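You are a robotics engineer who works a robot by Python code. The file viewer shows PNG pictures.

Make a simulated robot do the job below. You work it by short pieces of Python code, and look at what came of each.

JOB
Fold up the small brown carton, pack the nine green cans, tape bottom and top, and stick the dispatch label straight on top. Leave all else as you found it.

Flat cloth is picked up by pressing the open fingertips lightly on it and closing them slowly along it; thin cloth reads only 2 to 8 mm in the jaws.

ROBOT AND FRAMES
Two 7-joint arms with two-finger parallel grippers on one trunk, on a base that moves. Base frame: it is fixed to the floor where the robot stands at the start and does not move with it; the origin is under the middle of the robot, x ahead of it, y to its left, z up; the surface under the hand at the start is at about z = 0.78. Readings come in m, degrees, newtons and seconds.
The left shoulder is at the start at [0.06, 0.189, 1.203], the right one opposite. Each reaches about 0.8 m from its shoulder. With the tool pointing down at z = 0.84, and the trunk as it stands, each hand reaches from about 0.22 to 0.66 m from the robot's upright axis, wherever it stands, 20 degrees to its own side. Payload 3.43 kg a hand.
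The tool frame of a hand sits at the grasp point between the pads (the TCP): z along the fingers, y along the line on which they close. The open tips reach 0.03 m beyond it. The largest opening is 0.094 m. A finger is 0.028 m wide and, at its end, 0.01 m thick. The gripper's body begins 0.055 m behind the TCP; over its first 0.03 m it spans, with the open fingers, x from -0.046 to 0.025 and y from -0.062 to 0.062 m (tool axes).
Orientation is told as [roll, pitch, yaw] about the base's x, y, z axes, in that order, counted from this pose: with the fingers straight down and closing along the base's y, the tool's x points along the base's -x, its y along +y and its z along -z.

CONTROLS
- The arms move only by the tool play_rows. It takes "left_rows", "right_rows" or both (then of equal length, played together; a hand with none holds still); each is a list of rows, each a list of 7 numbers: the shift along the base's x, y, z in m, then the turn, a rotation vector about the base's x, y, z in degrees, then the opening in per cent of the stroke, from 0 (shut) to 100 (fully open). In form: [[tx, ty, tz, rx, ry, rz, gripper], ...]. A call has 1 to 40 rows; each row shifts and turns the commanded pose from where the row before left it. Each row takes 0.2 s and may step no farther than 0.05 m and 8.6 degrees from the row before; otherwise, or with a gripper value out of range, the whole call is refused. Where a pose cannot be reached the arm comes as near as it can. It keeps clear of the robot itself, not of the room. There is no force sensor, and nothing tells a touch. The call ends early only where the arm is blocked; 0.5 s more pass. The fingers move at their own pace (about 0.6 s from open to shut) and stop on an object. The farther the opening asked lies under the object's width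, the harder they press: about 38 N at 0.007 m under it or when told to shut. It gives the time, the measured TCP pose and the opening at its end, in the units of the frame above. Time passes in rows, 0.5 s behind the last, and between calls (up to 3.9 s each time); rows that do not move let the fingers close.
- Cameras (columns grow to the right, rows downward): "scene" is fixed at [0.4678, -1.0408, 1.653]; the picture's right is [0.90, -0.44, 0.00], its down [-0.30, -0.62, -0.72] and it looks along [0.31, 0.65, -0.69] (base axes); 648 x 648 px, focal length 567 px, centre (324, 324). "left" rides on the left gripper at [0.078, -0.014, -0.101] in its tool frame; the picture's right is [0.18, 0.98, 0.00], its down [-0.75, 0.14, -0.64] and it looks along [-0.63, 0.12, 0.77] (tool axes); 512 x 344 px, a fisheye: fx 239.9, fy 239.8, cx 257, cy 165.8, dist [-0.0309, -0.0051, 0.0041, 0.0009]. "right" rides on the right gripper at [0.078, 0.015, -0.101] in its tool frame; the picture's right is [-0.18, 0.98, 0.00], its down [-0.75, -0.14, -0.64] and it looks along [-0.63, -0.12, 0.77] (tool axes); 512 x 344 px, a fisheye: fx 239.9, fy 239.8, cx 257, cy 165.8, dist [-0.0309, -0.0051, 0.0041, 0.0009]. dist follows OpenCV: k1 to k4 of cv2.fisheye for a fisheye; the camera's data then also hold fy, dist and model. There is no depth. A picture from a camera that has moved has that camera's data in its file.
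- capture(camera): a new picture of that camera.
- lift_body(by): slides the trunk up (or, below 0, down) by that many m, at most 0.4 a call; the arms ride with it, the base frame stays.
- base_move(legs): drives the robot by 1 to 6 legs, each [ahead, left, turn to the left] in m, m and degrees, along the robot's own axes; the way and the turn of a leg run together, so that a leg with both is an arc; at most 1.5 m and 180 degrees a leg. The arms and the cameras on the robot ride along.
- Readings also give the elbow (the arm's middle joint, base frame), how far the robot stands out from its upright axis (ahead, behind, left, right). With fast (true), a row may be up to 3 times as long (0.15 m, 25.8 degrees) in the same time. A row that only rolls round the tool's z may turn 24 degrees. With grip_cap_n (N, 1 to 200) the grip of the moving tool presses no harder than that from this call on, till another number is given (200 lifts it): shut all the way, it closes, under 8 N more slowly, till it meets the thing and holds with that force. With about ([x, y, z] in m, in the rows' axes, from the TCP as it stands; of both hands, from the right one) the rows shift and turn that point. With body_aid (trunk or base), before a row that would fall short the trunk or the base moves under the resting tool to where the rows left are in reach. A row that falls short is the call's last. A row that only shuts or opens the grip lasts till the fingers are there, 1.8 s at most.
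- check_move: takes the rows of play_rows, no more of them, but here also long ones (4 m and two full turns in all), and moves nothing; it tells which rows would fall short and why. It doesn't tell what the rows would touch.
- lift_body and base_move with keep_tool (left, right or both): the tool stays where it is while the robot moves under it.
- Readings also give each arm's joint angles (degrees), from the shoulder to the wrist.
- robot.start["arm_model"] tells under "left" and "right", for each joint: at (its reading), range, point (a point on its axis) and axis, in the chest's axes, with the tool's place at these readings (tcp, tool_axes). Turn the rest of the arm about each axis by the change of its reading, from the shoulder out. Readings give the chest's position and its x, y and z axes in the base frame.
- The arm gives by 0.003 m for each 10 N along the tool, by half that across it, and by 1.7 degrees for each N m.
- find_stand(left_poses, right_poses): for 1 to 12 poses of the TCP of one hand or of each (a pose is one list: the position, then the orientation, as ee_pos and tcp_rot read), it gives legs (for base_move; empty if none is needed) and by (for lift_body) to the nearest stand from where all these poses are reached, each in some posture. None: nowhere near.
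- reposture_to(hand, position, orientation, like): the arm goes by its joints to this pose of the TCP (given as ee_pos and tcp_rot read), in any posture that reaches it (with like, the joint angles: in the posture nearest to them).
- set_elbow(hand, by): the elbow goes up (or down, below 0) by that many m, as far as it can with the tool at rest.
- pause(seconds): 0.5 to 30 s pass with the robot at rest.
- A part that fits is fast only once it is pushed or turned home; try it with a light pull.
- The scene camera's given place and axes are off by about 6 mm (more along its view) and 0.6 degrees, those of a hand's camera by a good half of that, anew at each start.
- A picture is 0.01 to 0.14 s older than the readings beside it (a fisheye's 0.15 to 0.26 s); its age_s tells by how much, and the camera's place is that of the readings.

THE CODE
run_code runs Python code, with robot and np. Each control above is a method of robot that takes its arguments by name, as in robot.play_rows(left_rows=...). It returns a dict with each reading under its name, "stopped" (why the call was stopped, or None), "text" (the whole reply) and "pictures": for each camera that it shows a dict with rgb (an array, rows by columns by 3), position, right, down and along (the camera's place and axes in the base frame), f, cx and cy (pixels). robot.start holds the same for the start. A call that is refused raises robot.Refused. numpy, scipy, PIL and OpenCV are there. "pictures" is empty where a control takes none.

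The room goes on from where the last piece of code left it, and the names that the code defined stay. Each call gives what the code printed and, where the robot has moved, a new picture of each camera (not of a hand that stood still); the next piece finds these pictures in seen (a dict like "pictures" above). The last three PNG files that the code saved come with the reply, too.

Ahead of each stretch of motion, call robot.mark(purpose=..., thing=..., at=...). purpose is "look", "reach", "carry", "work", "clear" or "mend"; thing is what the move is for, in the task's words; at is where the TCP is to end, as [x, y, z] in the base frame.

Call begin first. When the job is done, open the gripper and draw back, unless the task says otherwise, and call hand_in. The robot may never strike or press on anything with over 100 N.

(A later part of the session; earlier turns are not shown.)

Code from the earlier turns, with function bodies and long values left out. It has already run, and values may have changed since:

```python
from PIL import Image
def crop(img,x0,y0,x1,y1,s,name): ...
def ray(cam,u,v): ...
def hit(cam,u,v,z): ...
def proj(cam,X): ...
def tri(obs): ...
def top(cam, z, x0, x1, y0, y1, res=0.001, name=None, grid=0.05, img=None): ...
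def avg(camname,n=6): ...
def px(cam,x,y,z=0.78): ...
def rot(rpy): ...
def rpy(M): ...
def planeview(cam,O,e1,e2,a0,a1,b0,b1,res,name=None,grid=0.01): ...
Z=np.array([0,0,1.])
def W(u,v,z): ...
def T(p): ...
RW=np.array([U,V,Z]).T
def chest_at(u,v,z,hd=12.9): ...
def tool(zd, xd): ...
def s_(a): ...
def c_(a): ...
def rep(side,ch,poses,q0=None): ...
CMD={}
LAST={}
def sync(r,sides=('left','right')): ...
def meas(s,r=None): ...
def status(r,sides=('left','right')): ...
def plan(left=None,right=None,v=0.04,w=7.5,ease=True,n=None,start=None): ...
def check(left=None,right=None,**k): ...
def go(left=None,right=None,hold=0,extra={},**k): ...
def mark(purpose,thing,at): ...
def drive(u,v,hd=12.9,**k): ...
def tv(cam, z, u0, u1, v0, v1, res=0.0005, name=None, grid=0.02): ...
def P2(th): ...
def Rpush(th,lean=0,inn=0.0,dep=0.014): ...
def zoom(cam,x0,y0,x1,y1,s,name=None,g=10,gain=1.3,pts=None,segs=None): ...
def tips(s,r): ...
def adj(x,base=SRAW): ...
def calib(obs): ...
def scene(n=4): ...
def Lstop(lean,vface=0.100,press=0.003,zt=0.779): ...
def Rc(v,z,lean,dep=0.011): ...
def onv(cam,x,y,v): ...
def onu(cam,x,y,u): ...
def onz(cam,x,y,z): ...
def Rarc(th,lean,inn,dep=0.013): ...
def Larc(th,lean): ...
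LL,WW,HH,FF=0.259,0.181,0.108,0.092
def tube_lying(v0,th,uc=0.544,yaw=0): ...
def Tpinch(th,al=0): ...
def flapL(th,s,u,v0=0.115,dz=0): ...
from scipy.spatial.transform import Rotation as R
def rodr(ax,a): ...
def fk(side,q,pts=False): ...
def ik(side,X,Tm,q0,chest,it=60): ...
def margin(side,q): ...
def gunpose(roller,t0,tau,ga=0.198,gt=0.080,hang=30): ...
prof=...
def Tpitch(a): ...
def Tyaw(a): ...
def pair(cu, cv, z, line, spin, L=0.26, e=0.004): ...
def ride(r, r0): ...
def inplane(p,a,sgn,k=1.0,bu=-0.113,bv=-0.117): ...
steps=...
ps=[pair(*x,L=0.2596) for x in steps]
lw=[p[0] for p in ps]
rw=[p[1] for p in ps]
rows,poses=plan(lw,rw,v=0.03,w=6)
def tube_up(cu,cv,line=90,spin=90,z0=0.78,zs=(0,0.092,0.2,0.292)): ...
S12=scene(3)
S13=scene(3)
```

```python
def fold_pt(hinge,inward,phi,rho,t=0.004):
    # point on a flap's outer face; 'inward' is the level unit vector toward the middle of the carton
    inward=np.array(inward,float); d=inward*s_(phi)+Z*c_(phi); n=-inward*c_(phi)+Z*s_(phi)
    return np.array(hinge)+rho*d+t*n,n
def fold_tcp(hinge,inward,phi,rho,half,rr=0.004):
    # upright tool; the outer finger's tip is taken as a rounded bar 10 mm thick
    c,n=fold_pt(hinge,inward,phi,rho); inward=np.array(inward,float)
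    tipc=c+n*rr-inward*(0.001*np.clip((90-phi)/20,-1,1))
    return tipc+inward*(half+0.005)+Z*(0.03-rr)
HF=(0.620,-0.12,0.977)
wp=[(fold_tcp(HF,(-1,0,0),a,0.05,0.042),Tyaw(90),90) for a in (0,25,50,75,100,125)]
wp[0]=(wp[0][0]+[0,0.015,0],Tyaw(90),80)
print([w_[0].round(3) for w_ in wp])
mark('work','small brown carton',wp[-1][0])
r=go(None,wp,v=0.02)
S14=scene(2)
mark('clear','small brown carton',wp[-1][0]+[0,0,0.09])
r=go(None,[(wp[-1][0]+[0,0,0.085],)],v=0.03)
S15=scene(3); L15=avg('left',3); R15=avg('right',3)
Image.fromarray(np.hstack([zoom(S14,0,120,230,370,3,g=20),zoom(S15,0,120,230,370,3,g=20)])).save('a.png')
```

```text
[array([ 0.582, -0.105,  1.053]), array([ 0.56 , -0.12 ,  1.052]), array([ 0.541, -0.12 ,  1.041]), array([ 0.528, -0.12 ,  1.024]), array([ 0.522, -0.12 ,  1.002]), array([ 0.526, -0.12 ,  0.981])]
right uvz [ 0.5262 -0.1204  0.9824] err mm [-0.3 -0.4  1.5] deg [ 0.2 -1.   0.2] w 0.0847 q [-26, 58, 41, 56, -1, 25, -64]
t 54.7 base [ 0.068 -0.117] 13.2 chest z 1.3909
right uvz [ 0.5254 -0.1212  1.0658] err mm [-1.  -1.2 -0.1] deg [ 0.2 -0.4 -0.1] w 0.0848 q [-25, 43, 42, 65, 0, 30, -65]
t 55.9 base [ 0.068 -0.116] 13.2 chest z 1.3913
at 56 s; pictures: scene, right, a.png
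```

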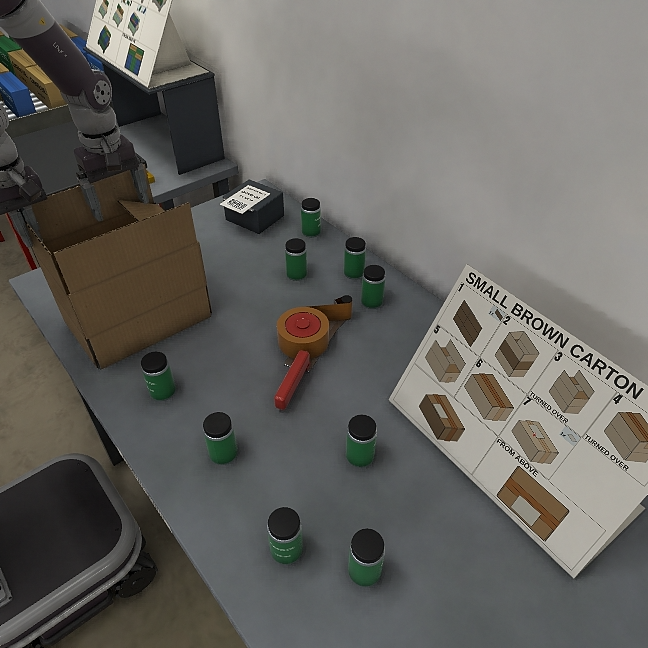

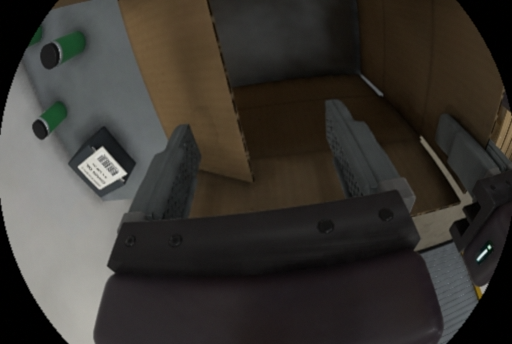

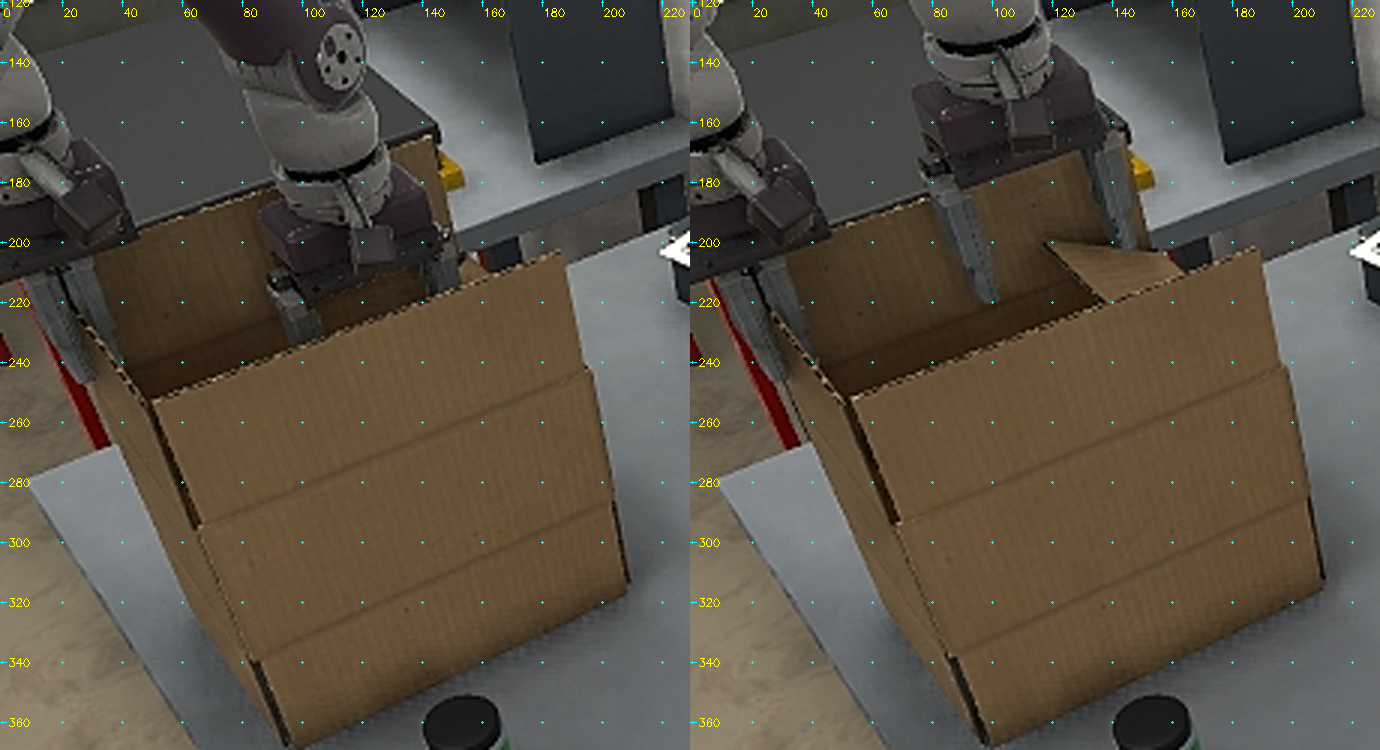

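```python
X,e=tri([(S15,118,200),(R15,253,181)]); X=T(X); print(X,e,'angle',np.degrees(np.arctan2(0.620-X[0],X[2]-0.977)))
zoom(S15,0,150,240,380,4.5,'a.png',g=20,segs=tube_up(0.49,-0.142))
zoom(R15,60,0,512,260,2.8,'b.png',g=20,segs=tube_up(0.49,-0.142))
```

```text
[ 0.53986642 -0.06420421  1.02149352] [array([-0.3, -0. ]), array([-0.6, -0.2])] angle 60.959132142997106
at 56 s; pictures: a.png, b.png
```

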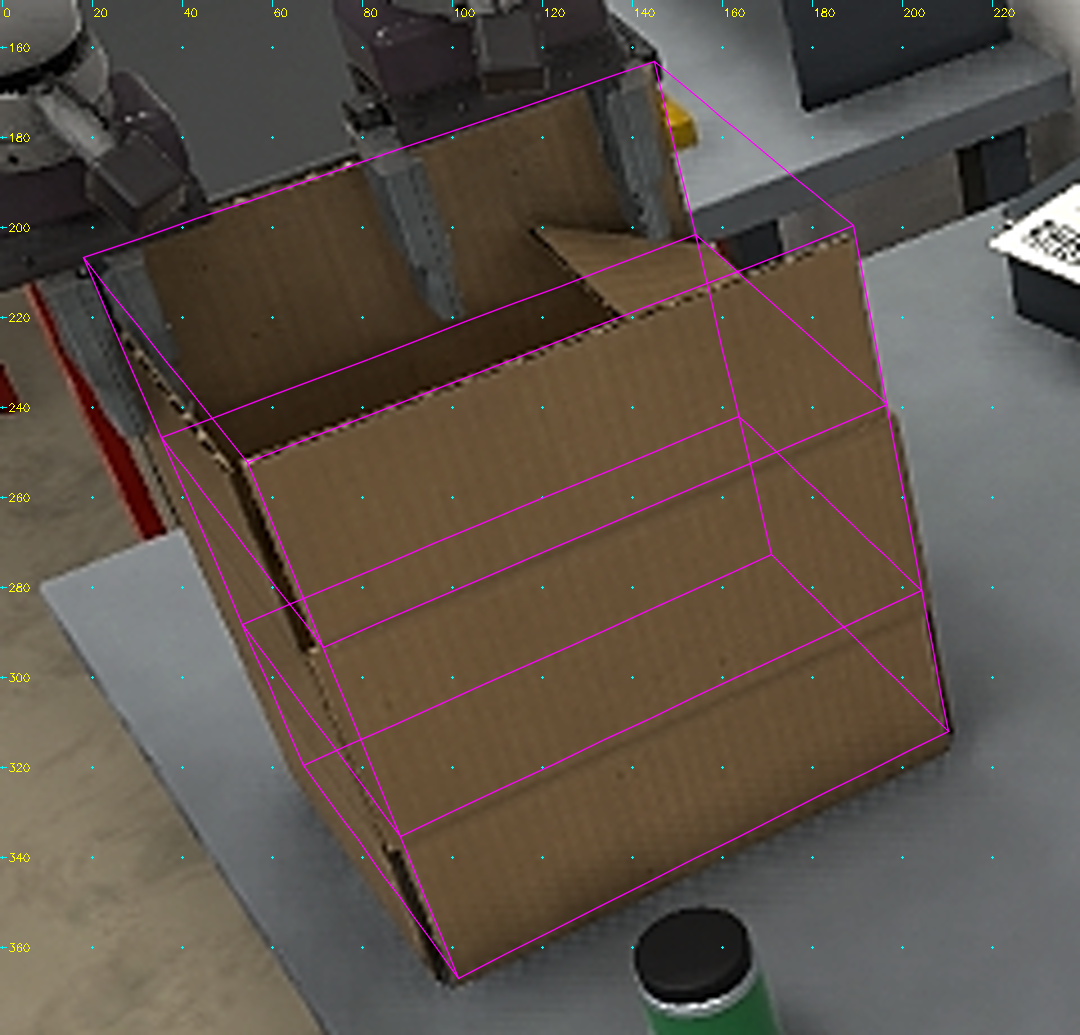

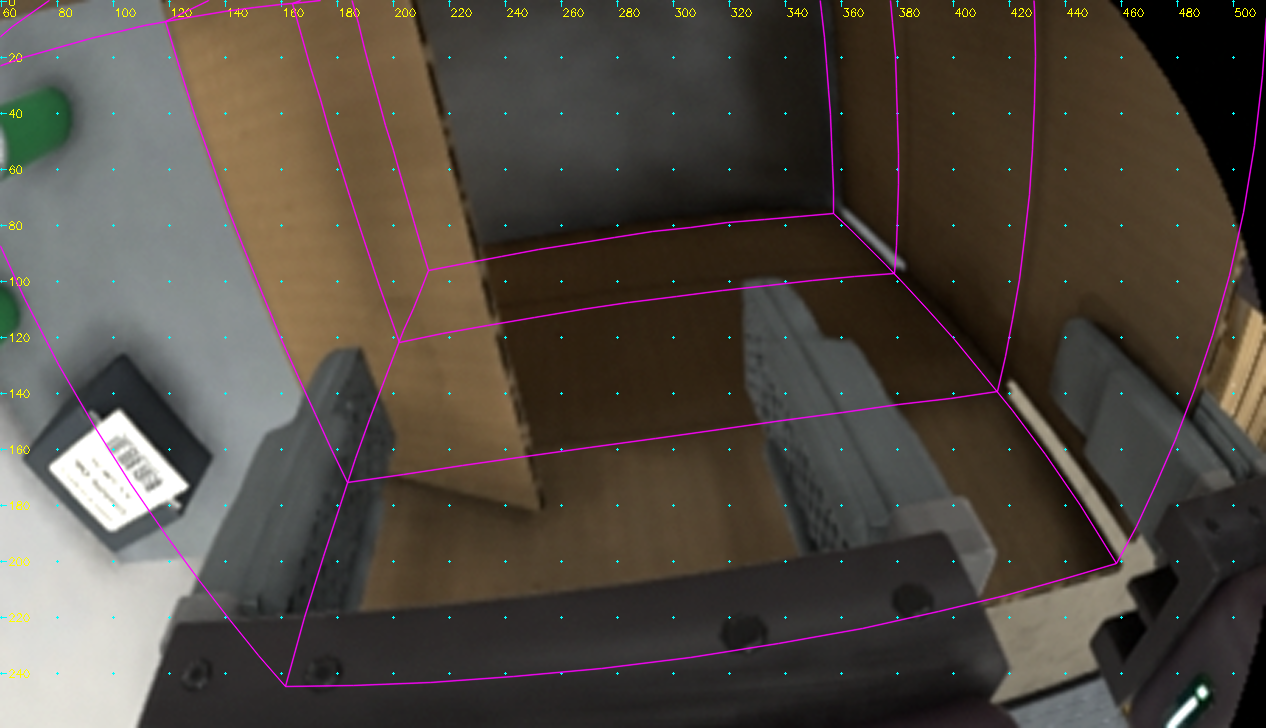

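```python
HF=(0.620,-0.125,0.977)
wp=[(fold_tcp(HF,(-1,0,0),a,rho,0.042),Tyaw(90),90) for a,rho in ((60,0.058),(90,0.058),(115,0.058),(137,0.058),(156,0.058))]
print([w_[0].round(3) for w_ in wp])
mark('work','small brown carton',wp[-1][0])
r=go(None,wp,v=0.025)
R16=avg('right',2); L16=avg('left',2)
mark('clear','small brown carton',(0.52,-0.125,1.05))
r=go(None,[(wp[-2][0]+[-0.003,0,0.005],),((0.522,-0.125,1.0),),((0.52,-0.125,1.055),)],v=0.035)
S17=scene(3); L17=avg('left',3); R17=avg('right',3)
def flap_sg(hinge,inward,phi,half,ln=0.089):
    inward=np.array(inward,float); s=np.cross(Z,inward); d=inward*s_(phi)+Z*c_(phi); h=np.array(hinge)
    P=[h-s*half,h+s*half,h+s*half+d*ln,h-s*half+d*ln]; return [(P[i],P[(i+1)%4]) for i in range(4)]
Image.fromarray(np.hstack([zoom(L16,0,0,260,260,2.5,g=20,gain=1.8,segs=flap_sg((0.62,-0.145,0.977),(-1,0,0),156,0.086)),zoom(L17,0,0,260,260,2.5,g=20,gain=1.8,segs=flap_sg((0.62,-0.145,0.977),(-1,0,0),90,0.086))])).save('a.png')
zoom(R17,60,0,512,260,2.8,'b.png',g=20,segs=flap_sg((0.62,-0.145,0.977),(-1,0,0),90,0.086))
```

```text
[array([ 0.528, -0.125,  1.039]), array([ 0.515, -0.125,  1.011]), array([ 0.516, -0.125,  0.986]), array([ 0.527, -0.125,  0.966]), array([ 0.541, -0.125,  0.953])]
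right uvz [ 0.5369 -0.1265  0.954 ] err mm [-4.2 -1.5  0.7] deg [ 0.  -0.5  0.2] w 0.0849 q [-24, 66, 37, 50, 0, 26, -66]
t 57.7 base [ 0.068 -0.117] 13.2 chest z 1.3913
right uvz [ 0.5189 -0.1274  1.0533] err mm [-1.1 -2.4 -1.7] deg [ 0.1 -0.4  0.1] w 0.0848 q [-25, 44, 42, 66, 0, 27, -65]
t 59.1 base [ 0.068 -0.117] 13.2 chest z 1.3913
at 59 s; pictures: scene, right, a.png, b.png
```

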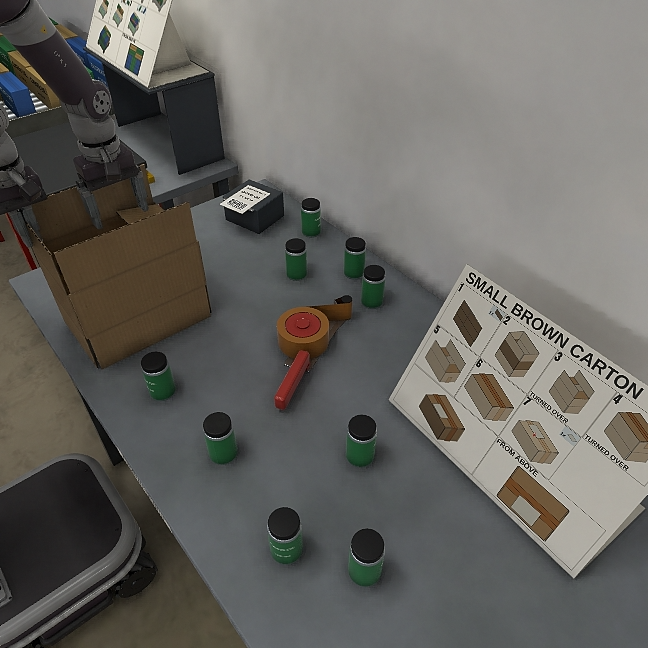

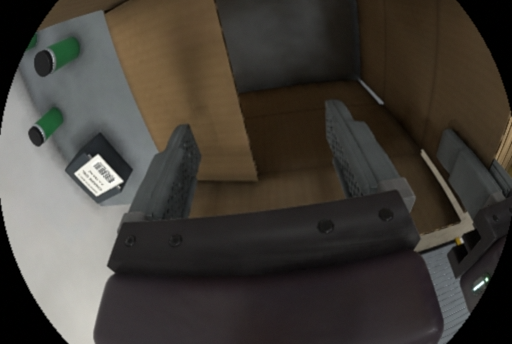

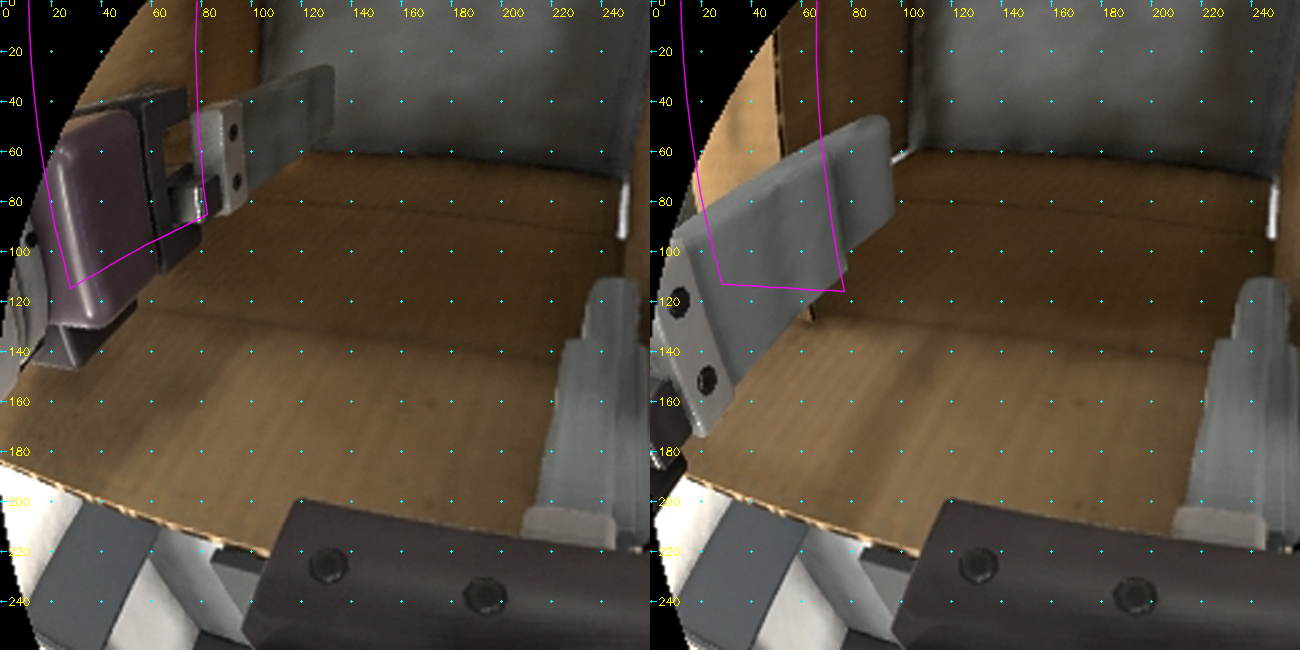

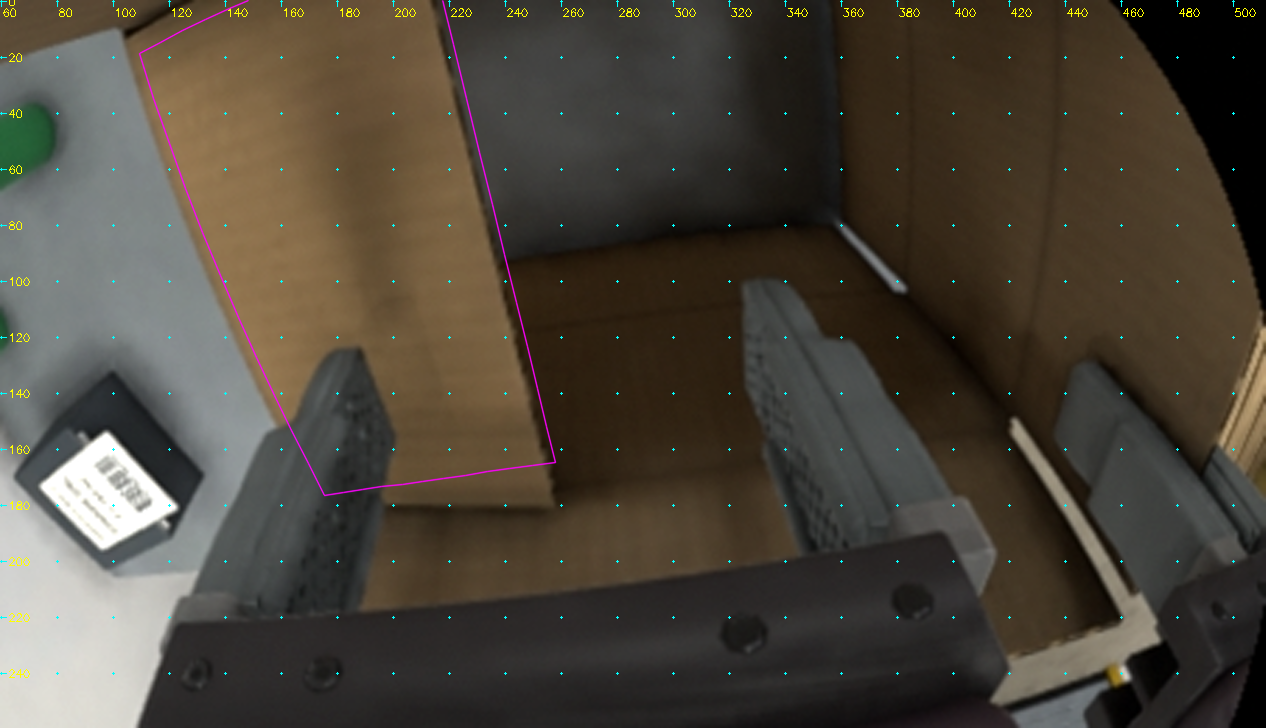

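```python
X,e=tri([(S17,117,211),(R17,256,180)]); X=T(X); print(X,e,'angle',np.degrees(np.arctan2(0.620-X[0],X[2]-0.977)))
FL=np.diag([-1.,-1,1])
for cz in (1.22,1.28):
  ch=chest_at(0.068,-0.117,cz); print('chest',cz)
  for flip in (0,1):
    q=np.array([0,40,40,90,60,-90,150.*flip])
    print(' flip',flip)
    q=rep('right',ch,[('%5.2f %3d'%(s,tau),)+(lambda g:(g[0],g[1]@FL if flip else g[1]))(gunpose(np.array([0.49-s,-0.143,0.985+dz]),(-1,0,0),tau)) for s,dz,tau in prof],q)
  rep('right',ch,[('pick',(0.64,-0.52,0.815),Tyaw(30)),('major0',(0.58,-0.27,1.07),tool((0,s_(25),-c_(25)),(0,-1,0))),('major1',(0.58,-0.19,1.01),tool((0,s_(25),-c_(25)),(0,-1,0)))])
  rep('left',ch,[('now',(0.358,-0.09,1.05),Tyaw(90)),('min',(0.49,-0.09,1.01),Tyaw(90)),('hold',(0.41,-0.13,1.01),tool((s_(25)*.7,-s_(25)*.7,-c_(25)),(-1,1,0))),('hold2',(0.49,-0.06,1.01),tool((0,-s_(25),-c_(25)),(0,1,0)))],np.array([-36,22,61,91,-3,5,128.]))
```

```text
[ 0.5344909  -0.0530523   0.99161564] [array([-0.5, -0. ]), array([-0.9, -0.3])] angle 80.30045731860362
chest 1.22
 flip 0
  right -0.14  32 [  4.  67.  11.  49. -93. -93.  55.] 0.0 0.0
  right -0.14  28 [  4.  56.  13.  57. -93. -94.  51.] 0.0 0.0
  right -0.10  15 [  5.  35.  26.  82. -94. -93.  23.] 0.0 0.0
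  right  0.00   0 [  8.  14.  36. 115. -98. -92. -15.] 0.0 0.0
  right  0.10 -10 [  15.    3.   48.  136. -105.  -88.  -46.] 0.0 0.0
  right  0.14 -20 [  28.    8.   62.  138. -115.  -77.  -75.] 0.0 0.0
  right  0.14 -25 [  33.   27.   70.  124. -116.  -69.  -90.] 0.0 0.0
  right  0.14   5 [  15.   14.   51.  129. -104.  -86.  -39.] 0.0 0.0
 flip 1
  right -0.14  32 [  3.  61.  -2. 104. -72. -88. 170.] 73.0 35.3
  right -0.14  28 [  3.  55.  -2. 107. -73. -90. 170.] 71.7 34.1
  right -0.10  15 [  5.  48.  -2. 115. -86. -94. 170.] 42.3 16.7
  right  0.00   0 [  8.  28.  13. 129. -98. -91. 160.] 0.0 0.0
  right  0.10 -10 [  15.    7.   43.  138. -105.  -88.  131.] 0.0 0.0
  right  0.14 -20 [  28.   10.   60.  139. -115.  -77.  104.] 0.0 0.0
  right  0.14 -25 [  33.   29.   68.  125. -116.  -69.   88.] 0.0 0.0
  right  0.14   5 [  15.   20.   44.  133. -104.  -86.  138.] 0.0 0.0
  right pick [ 23. 100.  -7.  34.  -0.  54. -53.] 3.6 0.2
  right major0 [   6.   43.    2.   91.   32.   52. -118.] 0.0 0.0
  right major1 [  -4.   48.    6.   90.   39.   42. -117.] 0.0 0.0
  left now [-35.   7.  28. 121.   0.  24. 125.] 0.0 0.0
  left min [-24.  32.  19.  98.   0.  31. 114.] 0.0 0.0
  left hold [-32.  -5.  62. 103. -55.  -7.  43.] 0.0 0.0
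  left hold2 [  -7.   34.   14.  109. -126.  -31.   48.] 0.0 0.0
chest 1.28
 flip 0
  right -0.14  32 [  4.  77.   9.  43. -93. -93.  52.] 0.0 0.0
  right -0.14  28 [  4.  64.  14.  53. -93. -93.  47.] 0.0 0.0
  right -0.10  15 [  5.  42.  29.  78. -95. -93.  17.] 0.0 0.0
  right  0.00   0 [  8.  22.  44. 107. -98. -91. -23.] 0.0 0.0
  right  0.10 -10 [  15.   15.   58.  125. -105.  -85.  -57.] 0.0 0.0
  right  0.14 -20 [  28.   25.   68.  124. -113.  -73.  -84.] 0.0 0.0
  right  0.14 -25 [  33.   45.   69.  111. -114.  -67.  -95.] 0.0 0.0
  right  0.14   5 [  15.   31.   52.  121. -103.  -84.  -49.] 0.0 0.0
 flip 1
  right -0.14  32 [  3.  70.  -5. 101. -74. -87. 170.] 69.1 32.5
  right -0.14  28 [  3.  63.  -5. 105. -76. -89. 170.] 66.3 30.4
  right -0.10  15 [  5.  58.  -5. 112. -88. -93. 170.] 35.8 12.1
  right  0.00   0 [  8.  41.  13. 126. -98. -90. 150.] 0.0 0.0
  right  0.10 -10 [  15.   25.   46.  131. -104.  -84.  118.] 0.0 0.0
  right  0.14 -20 [  28.   30.   63.  127. -112.  -72.   93.] 0.0 0.0
  right  0.14 -25 [  33.   49.   65.  114. -114.  -67.   83.] 0.0 0.0
  right  0.14   5 [  15.   37.   44.  126. -103.  -83.  128.] 0.0 0.0
  right pick [ 23. 111. -10.  25.  -0.  49. -53.] 10.8 5.2
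  right major0 [   6.   49.    4.   91.   36.   46. -124.] 0.0 0.0
  right major1 [  -4.   55.    9.   86.   44.   37. -123.] 0.0 0.0
  left now [-35.  11.  40. 113.   0.  15. 124.] 0.0 0.0
  left min [-24.  36.  30.  90.   0.  25. 114.] 0.0 0.0
  left hold [-32.  -6.  82.  85. -42.  -8.  30.] 0.0 0.0
  left hold2 [  -7.   39.   25.  100. -116.  -28.   37.] 0.0 0.0
at 59 s; pictures: none, as the robot has not moved
```

```python
mark('reach','small brown carton',CMD['left'][0])
r=robot.lift_body(by=-0.16,keep_tool='both'); status(r)
r=drive(0.072,-0.16,keep_tool='both'); status(r)
S18=scene(3); zoom(S18,0,150,240,380,4.5,'a.png',g=20,segs=tube_up(0.49,-0.142))
```

```text
left uvz [ 0.3581 -0.092   1.0473] err mm [-0.1 -3.   0.3] deg [ 0.2  0.2 -0.5] w 0.0069 q [-35, 11, 63, 95, 0, 12, 125]
right uvz [ 0.519  -0.1272  1.0559] err mm [-1.  -2.2  0.9] deg [ 0.2 -0.3 -0. ] w 0.0848 q [-25, 34, 48, 65, 0, 33, -65]
t 62.6 base [ 0.068 -0.117] 13.2 chest z 1.3466
left uvz [ 0.3569 -0.0905  1.0489] err mm [-1.3 -1.5  1.9] deg [ 0.1  0.4 -0.7] w 0.0069 q [-28, 8, 65, 100, 0, 8, 117]
right uvz [ 0.5195 -0.1251  1.0562] err mm [-0.5 -0.1  1.2] deg [ 0.1 -0.3 -0.4] w 0.0848 q [-31, 37, 45, 62, 0, 36, -59]
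t 64.3 base [ 0.073 -0.162] 12.7 chest z 1.3463
at 64 s; pictures: scene, a.png
```

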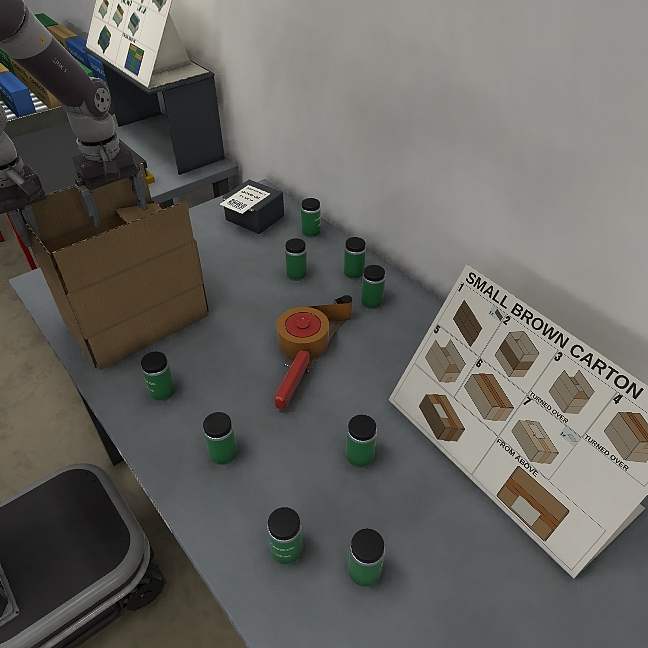

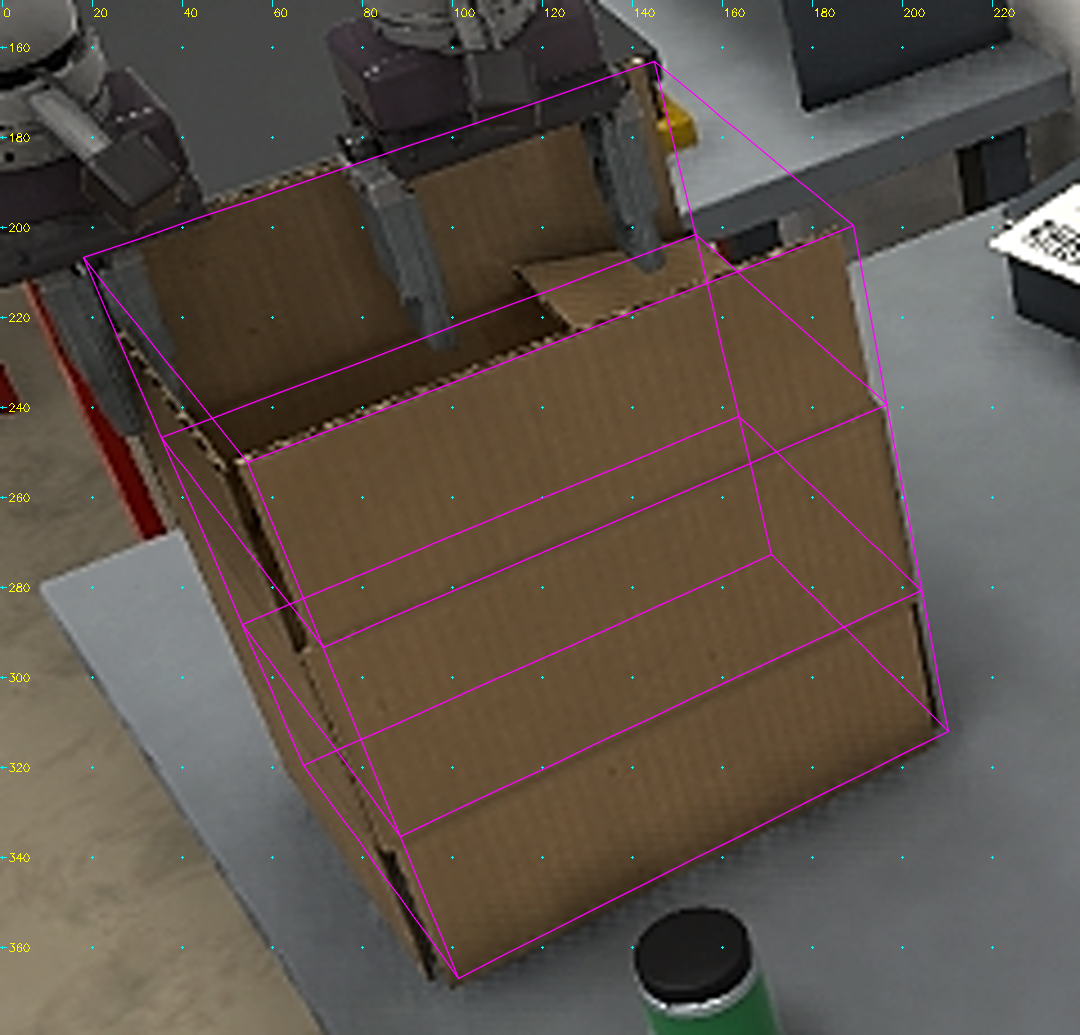

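```python
def touch(c,n,Tm,fy):
    # TCP that puts the fingertip centred at tool-y = fy against the plane (c,n), tip centre over c
    x,y,z=T(Tm[:,0]),T(Tm[:,1]),T(Tm[:,2]); rr=0.003
    d=(0.014-rr)*abs(x@n)+(0.005-rr)*abs(y@n)+rr
    return np.array(c)+n*d-y*fy-z*(0.03-rr)
TR=tool((0,s_(25),-c_(25)),(0,-1,0))
HN=(0.3595,-0.092,0.977); HR=(0.575,-0.2315,0.980)
lp=[fold_tcp(HN,(1,0,0),a,rho,0.047) for a,rho in ((0,0.072),(25,0.074),(50,0.076),(72,0.077),(89,0.0775))]
print([p.round(3) for p in lp])
rs=touch(*fold_pt(HR,(0,1,0),0,0.062,0.012),TR,0)
lw=[((0.362,-0.092,1.055),Tyaw(90),45),((0.385,-0.092,1.072),Tyaw(90),100)]+[(p,Tyaw(90),100) for p in lp[:1]]
rw=[((0.53,-0.135,1.115),Tyaw(90),70),((0.565,-0.25,1.12),tool((0,s_(15),-c_(15)),(0,-1,0)),40),(rs,TR,35)]
print(rs); check(lw,rw)
mark('reach','small brown carton',rs)
r=go(lw,rw)
mark('work','small brown carton',lp[-1])
r=go([(p,Tyaw(90),100) for p in lp[1:]],None,v=0.02)
S19=scene(3); L19=avg('left',3); R19=avg('right',2)
zoom(S19,0,150,240,380,4.5,'a.png',g=20,segs=tube_up(0.489,-0.141))
```

```text
[array([ 0.402, -0.092,  1.075]), array([ 0.435, -0.092,  1.073]), array([ 0.464, -0.092,  1.058]), array([ 0.481, -0.092,  1.034]), array([ 0.489, -0.092,  1.012])]
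[ 0.575      -0.26788008  1.06647031]
8 rows: every row is in reach
left uvz [ 0.4013 -0.0941  1.0769] err mm [-1.2 -2.1  1.9] deg [ 0.   0.4 -0.9] w 0.0940 q [-24, 9, 58, 96, 0, 17, 113]
right uvz [ 0.575  -0.2697  1.0645] err mm [ 0.  -1.8 -2. ] deg [ 0.2 -0.4 -0.8] w 0.0327 q [0, 36, 50, 58, 39, 42, -121]
t 67.0 base [ 0.073 -0.162] 12.7 chest z 1.3469
left uvz [ 0.4872 -0.0973  1.0149] err mm [-1.6 -5.3  2.5] deg [ 0.   0.5 -0.9] w 0.0940 q [-19, 32, 52, 75, 0, 21, 108]
t 68.9 base [ 0.073 -0.162] 12.7 chest z 1.3469
at 69 s; pictures: scene, right, left, a.png
```

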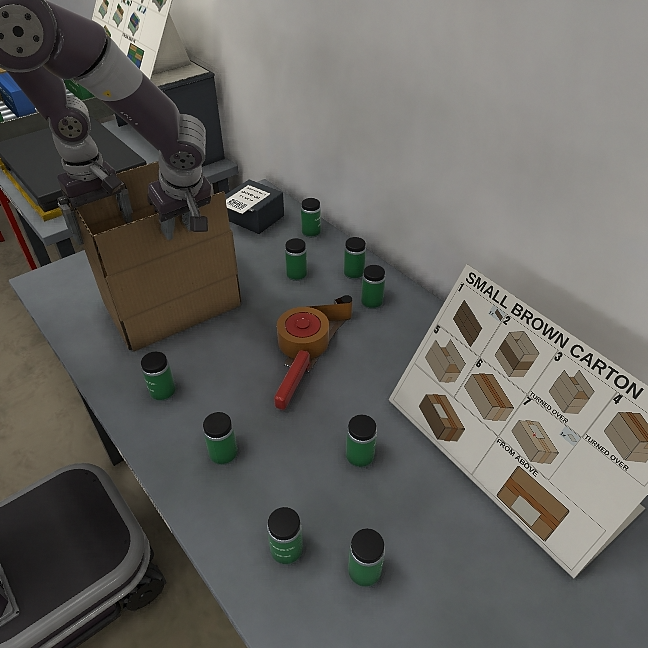

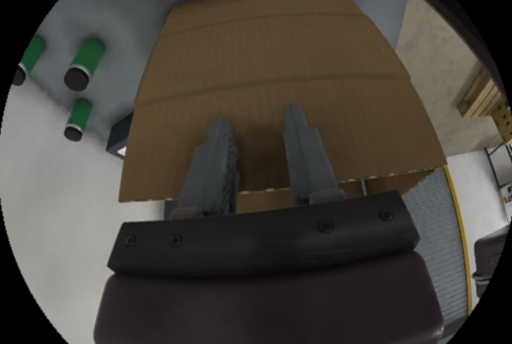

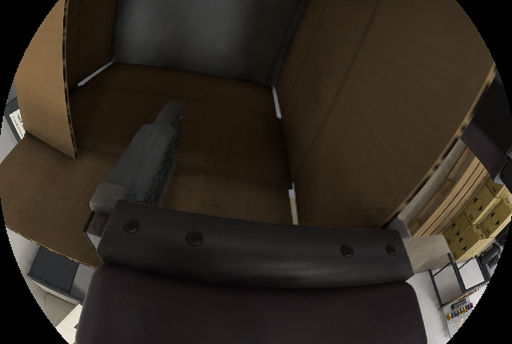

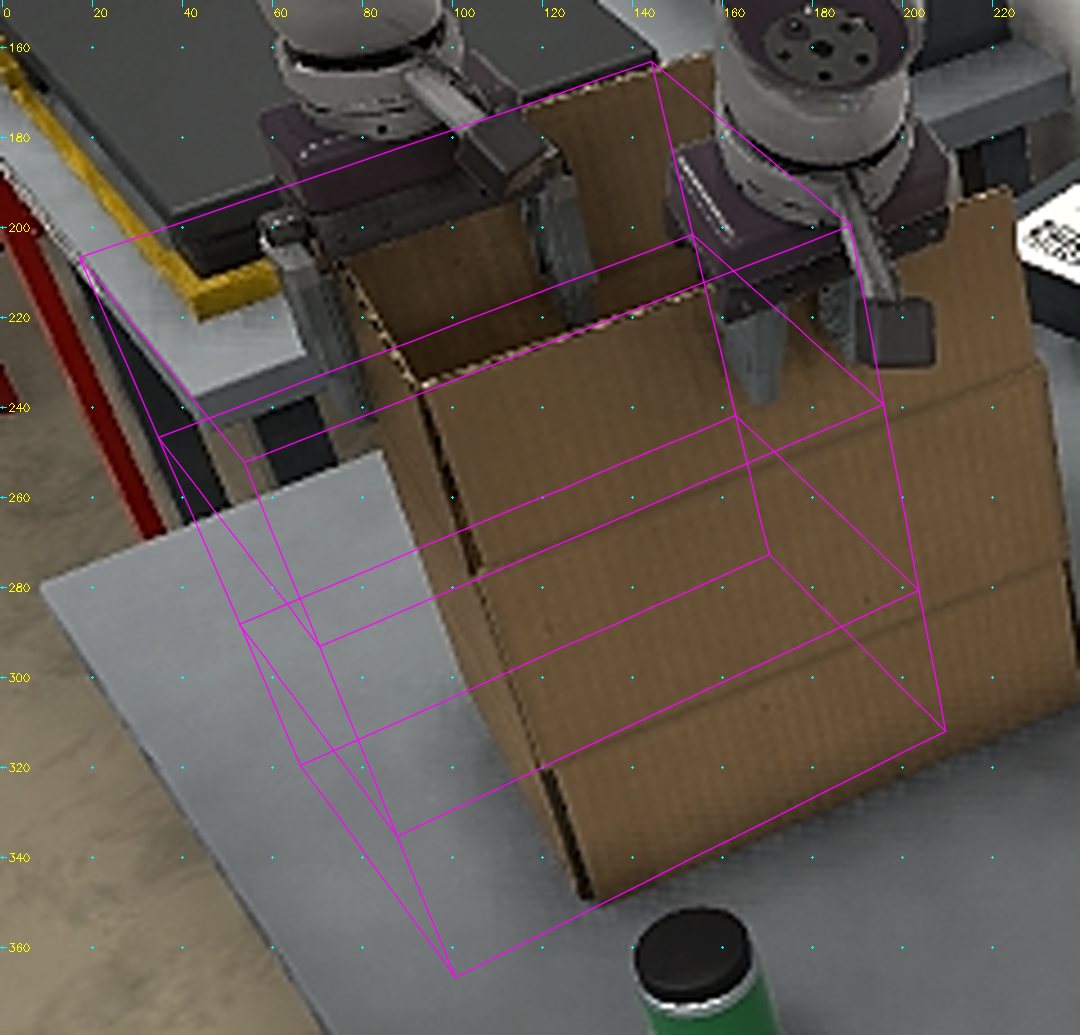

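```python
from scipy.spatial import cKDTree
def boxpts(x0,x1,y0,y1,z0,z1,d=0.007):
    a=[np.linspace(p,q,max(2,int((q-p)/d)+2)) for p,q in ((x0,x1),(y0,y1),(z0,z1))]
    G=np.stack(np.meshgrid(*a,indexing='ij'),-1); m=np.ones(G.shape[:3],bool); m[1:-1,1:-1,1:-1]=False; return G[m]
def sph(c,r,n=200):
    i=np.arange(n)+.5; ph=np.arccos(1-2*i/n); th=np.pi*(1+5**.5)*i; return np.array(c)+r*np.c_[np.cos(th)*np.sin(ph),np.sin(th)*np.sin(ph),np.cos(ph)]
def handpts(side,p,Tm,g,fingers=True):
    w=0.047*g/100; cy=0.015 if side=='right' else -0.015; yb=max(0.056,w+0.016); L=[]
    if fingers:
        L+=[boxpts(-.014,.014,w,w+.01,0,.03),boxpts(-.014,.014,-w-.01,-w,0,.03),boxpts(-.014,.014,w,w+.016,-.055,0),boxpts(-.014,.014,-w-.016,-w,-.055,0)]
    L+=[boxpts(-.026,.026,-yb,yb,-.12,-.055),boxpts(-.046,-.026,-.022,.022,-.115,-.06),boxpts(.069,.107,cy-.018,cy+.018,-.132,-.094),boxpts(.035,.08,cy-.015,cy+.008,-.148,-.122)]
    L+=[sph((0,0,-.14),.04),sph((0,0,-.17),.042),sph((0,0,-.21),.055)]
    return np.array(p)+np.vstack(L)@Tm.T@RW
def gap(A,B): return cKDTree(A).query(B)[0].min()
def pathgap(lw,rw,**k):
    rows,po=plan(lw,rw,**k); n=len(next(iter(po.values()))); out=[]
    for i in range(n):
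        a=po['left'][i] if 'left' in po else CMD['left']; b=po['right'][i] if 'right' in po else CMD['right']
        out.append(int(1000*gap(handpts('left',*a),handpts('right',*b))))
    return out
for nm,o in [('near top right',[(S19,93.5,235.5),(R19,446,166)]),('far top right',[(S19,223,191.5),(R19,119,202)])]:
    X,e=tri(o); print(nm,T(X).round(4),e)
print(onz(S19,132,349.5,0.78),onz(S19,240,305.5,0.78))
zoom(S19,50,140,260,370,4.5,'a.png',g=20,segs=tube_up(0.573,-0.144))
zoom(L19,0,0,512,260,2.5,'b.png',g=20,segs=tube_up(0.573,-0.144))
```

```text
near top right [ 0.4312 -0.2293  1.0737] [array([-0.1, -0.6]), array([ 0.2, -1.3])]
far top right [ 0.6826 -0.2524  1.075 ] [array([-0.2, -0.2]), array([-0.4, -0.5])]
[ 0.4309 -0.2279  0.78  ] [ 0.6835 -0.2575  0.78  ]
at 69 s; pictures: a.png, b.png
```

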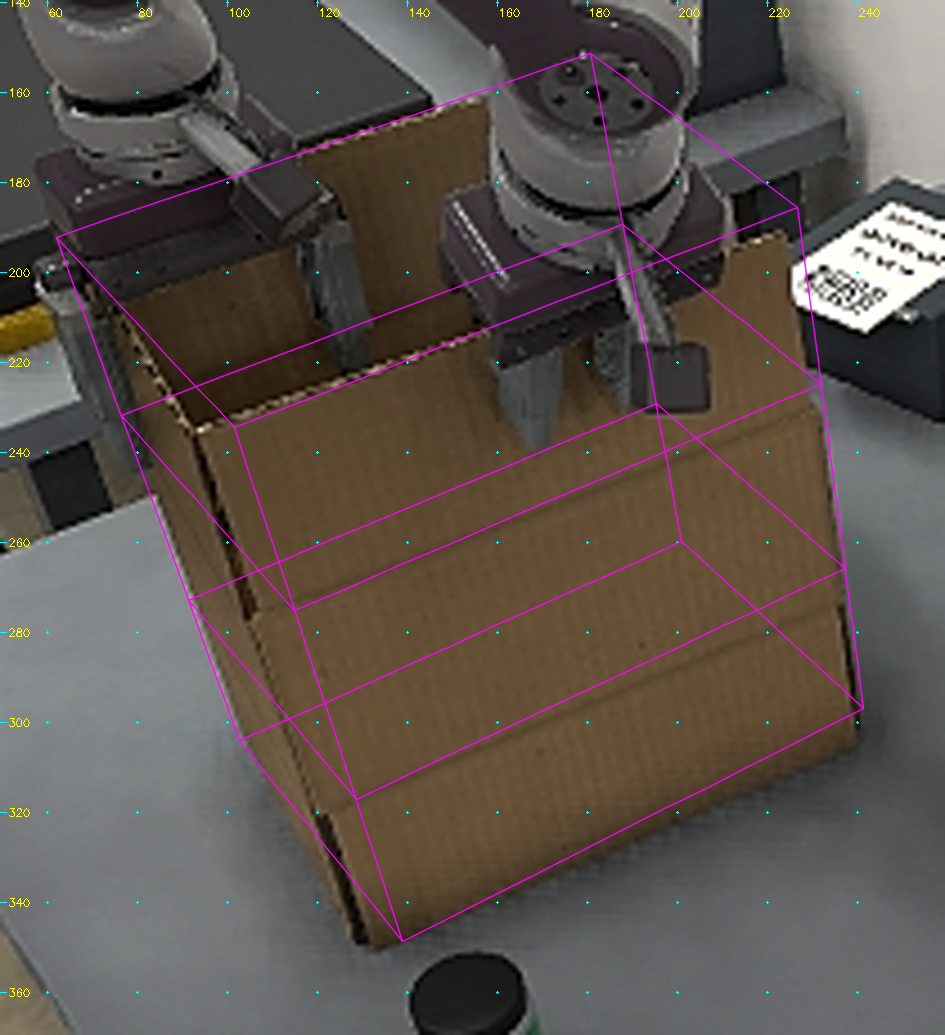

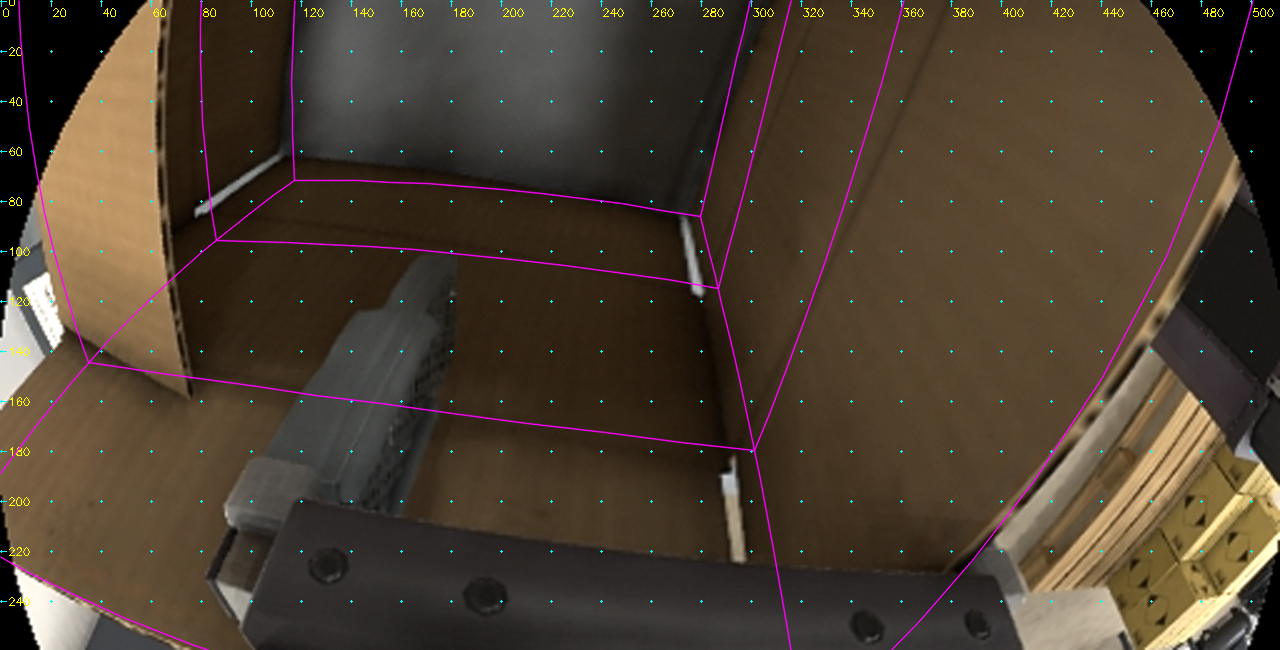

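```python
sync(LAST['r'])
def rotz(a): return R.from_euler('z',a,degrees=True).as_matrix()
def rotT(ax,a): return R.from_rotvec(RW@np.array(ax,float)*np.radians(a)).as_matrix()
def Rgrip(du,dv,yaw,roll,pitch=15,up=0.0,g=0):
    # right hand on the right side flap; the tube's nominal place is shifted by (du,dv) and turned by yaw
    Rr=rotT((1,0,0),roll); Ry=rotz(yaw)
    hinge=np.array([0.489,-0.2345,0.980]); off=np.array([0.088,0,0.072+up])
    return (hinge+[du,dv,0]+T(Ry@Rr@W(*off)),Ry@Rr@tool((s_(pitch),0,-c_(pitch)),(-1,0,0)),g)
print(T(Rgrip(0,0,0,15)[1][:,2]),Rgrip(0,0,0,15)[0])
g0=Rgrip(0.068,-0.008,-6,0,g=40)
rw=[((0.59,-0.285,1.10),tool((0.1,s_(18),-c_(18)),(-0.5,-0.85,0)),45),((0.625,-0.265,1.125),tool((0.22,0.08,-0.97),(-1,-0.2,0)),50),Rgrip(0.062,-0.008,-6,0,up=0.055,g=50),g0]
lw=[((0.486,-0.099,1.04),Tyaw(90),100),((0.486,-0.10,1.07),Tyaw(90),100),((0.486,-0.10,1.075),Tyaw(90),100),((0.486,-0.10,1.075),Tyaw(90),100)]
check(lw,rw); print(pathgap(lw,rw))
fl=[(25,0.074,10),(50,0.076,15),(72,0.077,15),(89,0.0775,15)]
lw2=[];rw2=[]
for a,rho,roll in fl:
    p=fold_tcp(HN,(1,0,0),a,rho,0.047); d=0.489-p[0]; k=d/0.068
    lw2.append(((0.488,-0.10,p[2]),Tyaw(90),100)); rw2.append(Rgrip(d,-0.008*k,-6*k*k,roll))
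print([int(1000*gap(handpts('left',*a),handpts('right',*b))) for a,b in zip(lw2,rw2)])
```

```text
[ 0.25881905  0.25       -0.9330127 ] [ 0.577      -0.25313497  1.04954666]
16 rows: every row is in reach
[61, 60, 57, 56, 55, 56, 58, 57, 52, 48, 49, 40, 19, 1, 3, 14]
[30, 34, 20, 14]
at 69 s; pictures: scene
```

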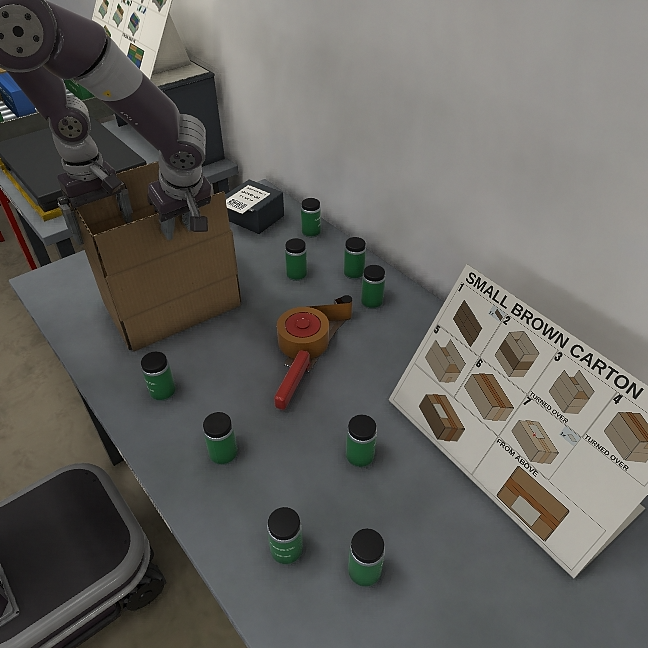

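```python
def Rg2(roll,up,g,back=0):
    p,Tm,_=Rgrip(0.068,-0.008,-6,roll,pitch=11,g=g); return (p+[0,back,up],Tm,g)
rw=[((0.59,-0.29,1.10),tool((0.07,s_(22),-c_(22)),(-0.5,-0.85,0)),45),((0.625,-0.285,1.125),tool((0.2,0.25,-0.95),(-1,-0.2,0)),50),Rg2(14,0.055,55,0.008),Rg2(14,0,45,0.010)]
check(lw,rw); print(pathgap(lw,rw))
fl=[(25,0.074,15),(50,0.076,17),(72,0.077,19),(89,0.0775,19)]
lw2=[];rw2=[]
for a,rho,roll in fl:
    p=fold_tcp(HN,(1,0,0),a,rho,0.047); d=0.489-p[0]; k=d/0.068
    lw2.append(((0.488,-0.10,p[2]),Tyaw(90),100)); rw2.append(Rgrip(d,-0.008*k,-6*k*k,roll,pitch=11))
print([int(1000*gap(handpts('left',*a),handpts('right',*b))) for a,b in zip(lw2,rw2)])
```

```text
16 rows: every row is in reach
[62, 63, 64, 64, 65, 66, 70, 71, 69, 68, 69, 73, 50, 27, 28, 33]
[45, 45, 31, 24]
at 69 s; pictures: scene
```

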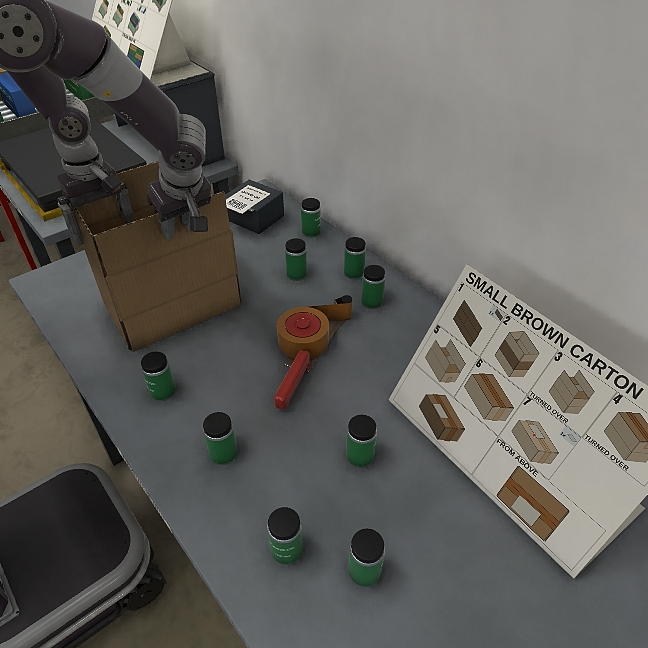

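```python
rw[2]=Rg2(14,0.06,55,0.008)
mark('mend','small brown carton',rw[-1][0])
r=go(lw,rw)
r=go(None,[Rg2(14,0,0)],n=2,hold=2)
mark('work','small brown carton',lw2[-1][0])
r=go(lw2,rw2,v=0.02)
S20=scene(3); L20=avg('left',3); R20=avg('right',2)
zoom(S20,0,150,240,380,4.5,'a.png',g=20,segs=tube_up(0.489,-0.142))
```

```text
left uvz [ 0.4862 -0.0993  1.0741] err mm [ 0.2  0.7 -0.9] deg [ 0.2 -0.3  0.2] w 0.0940 q [-19, 22, 51, 81, -1, 26, 110]
right uvz [ 0.6429 -0.2582  1.0515] err mm [0.2 0.8 1.6] deg [ 0.2 -0.1  0.3] w 0.0427 q [-6, 48, 33, 63, 28, 25, -11]
t 72.6 base [ 0.073 -0.162] 12.7 chest z 1.3469
right uvz [ 0.6415 -0.2696  1.0513] err mm [-1.2 -0.6  1.4] deg [ 0.  -0.1  0.3] w 0.0072 q [-5, 47, 34, 63, 28, 25, -13]
t 74.3 base [ 0.073 -0.162] 12.7 chest z 1.3469
left uvz [ 0.4859 -0.0982  1.016 ] err mm [-2.1  1.8  3.6] deg [0.2 0.7 0. ] w 0.0941 q [-19, 32, 52, 75, 0, 21, 109]
right uvz [ 0.5763 -0.2592  1.0514] err mm [-0.9 -1.2  3.3] deg [-0.8 -0.8 -1.2] w 0.0070 q [-5, 32, 52, 68, 51, 22, -40]
t 76.0 base [ 0.073 -0.162] 12.7 chest z 1.3471
at 76 s; pictures: scene, right, a.png
```

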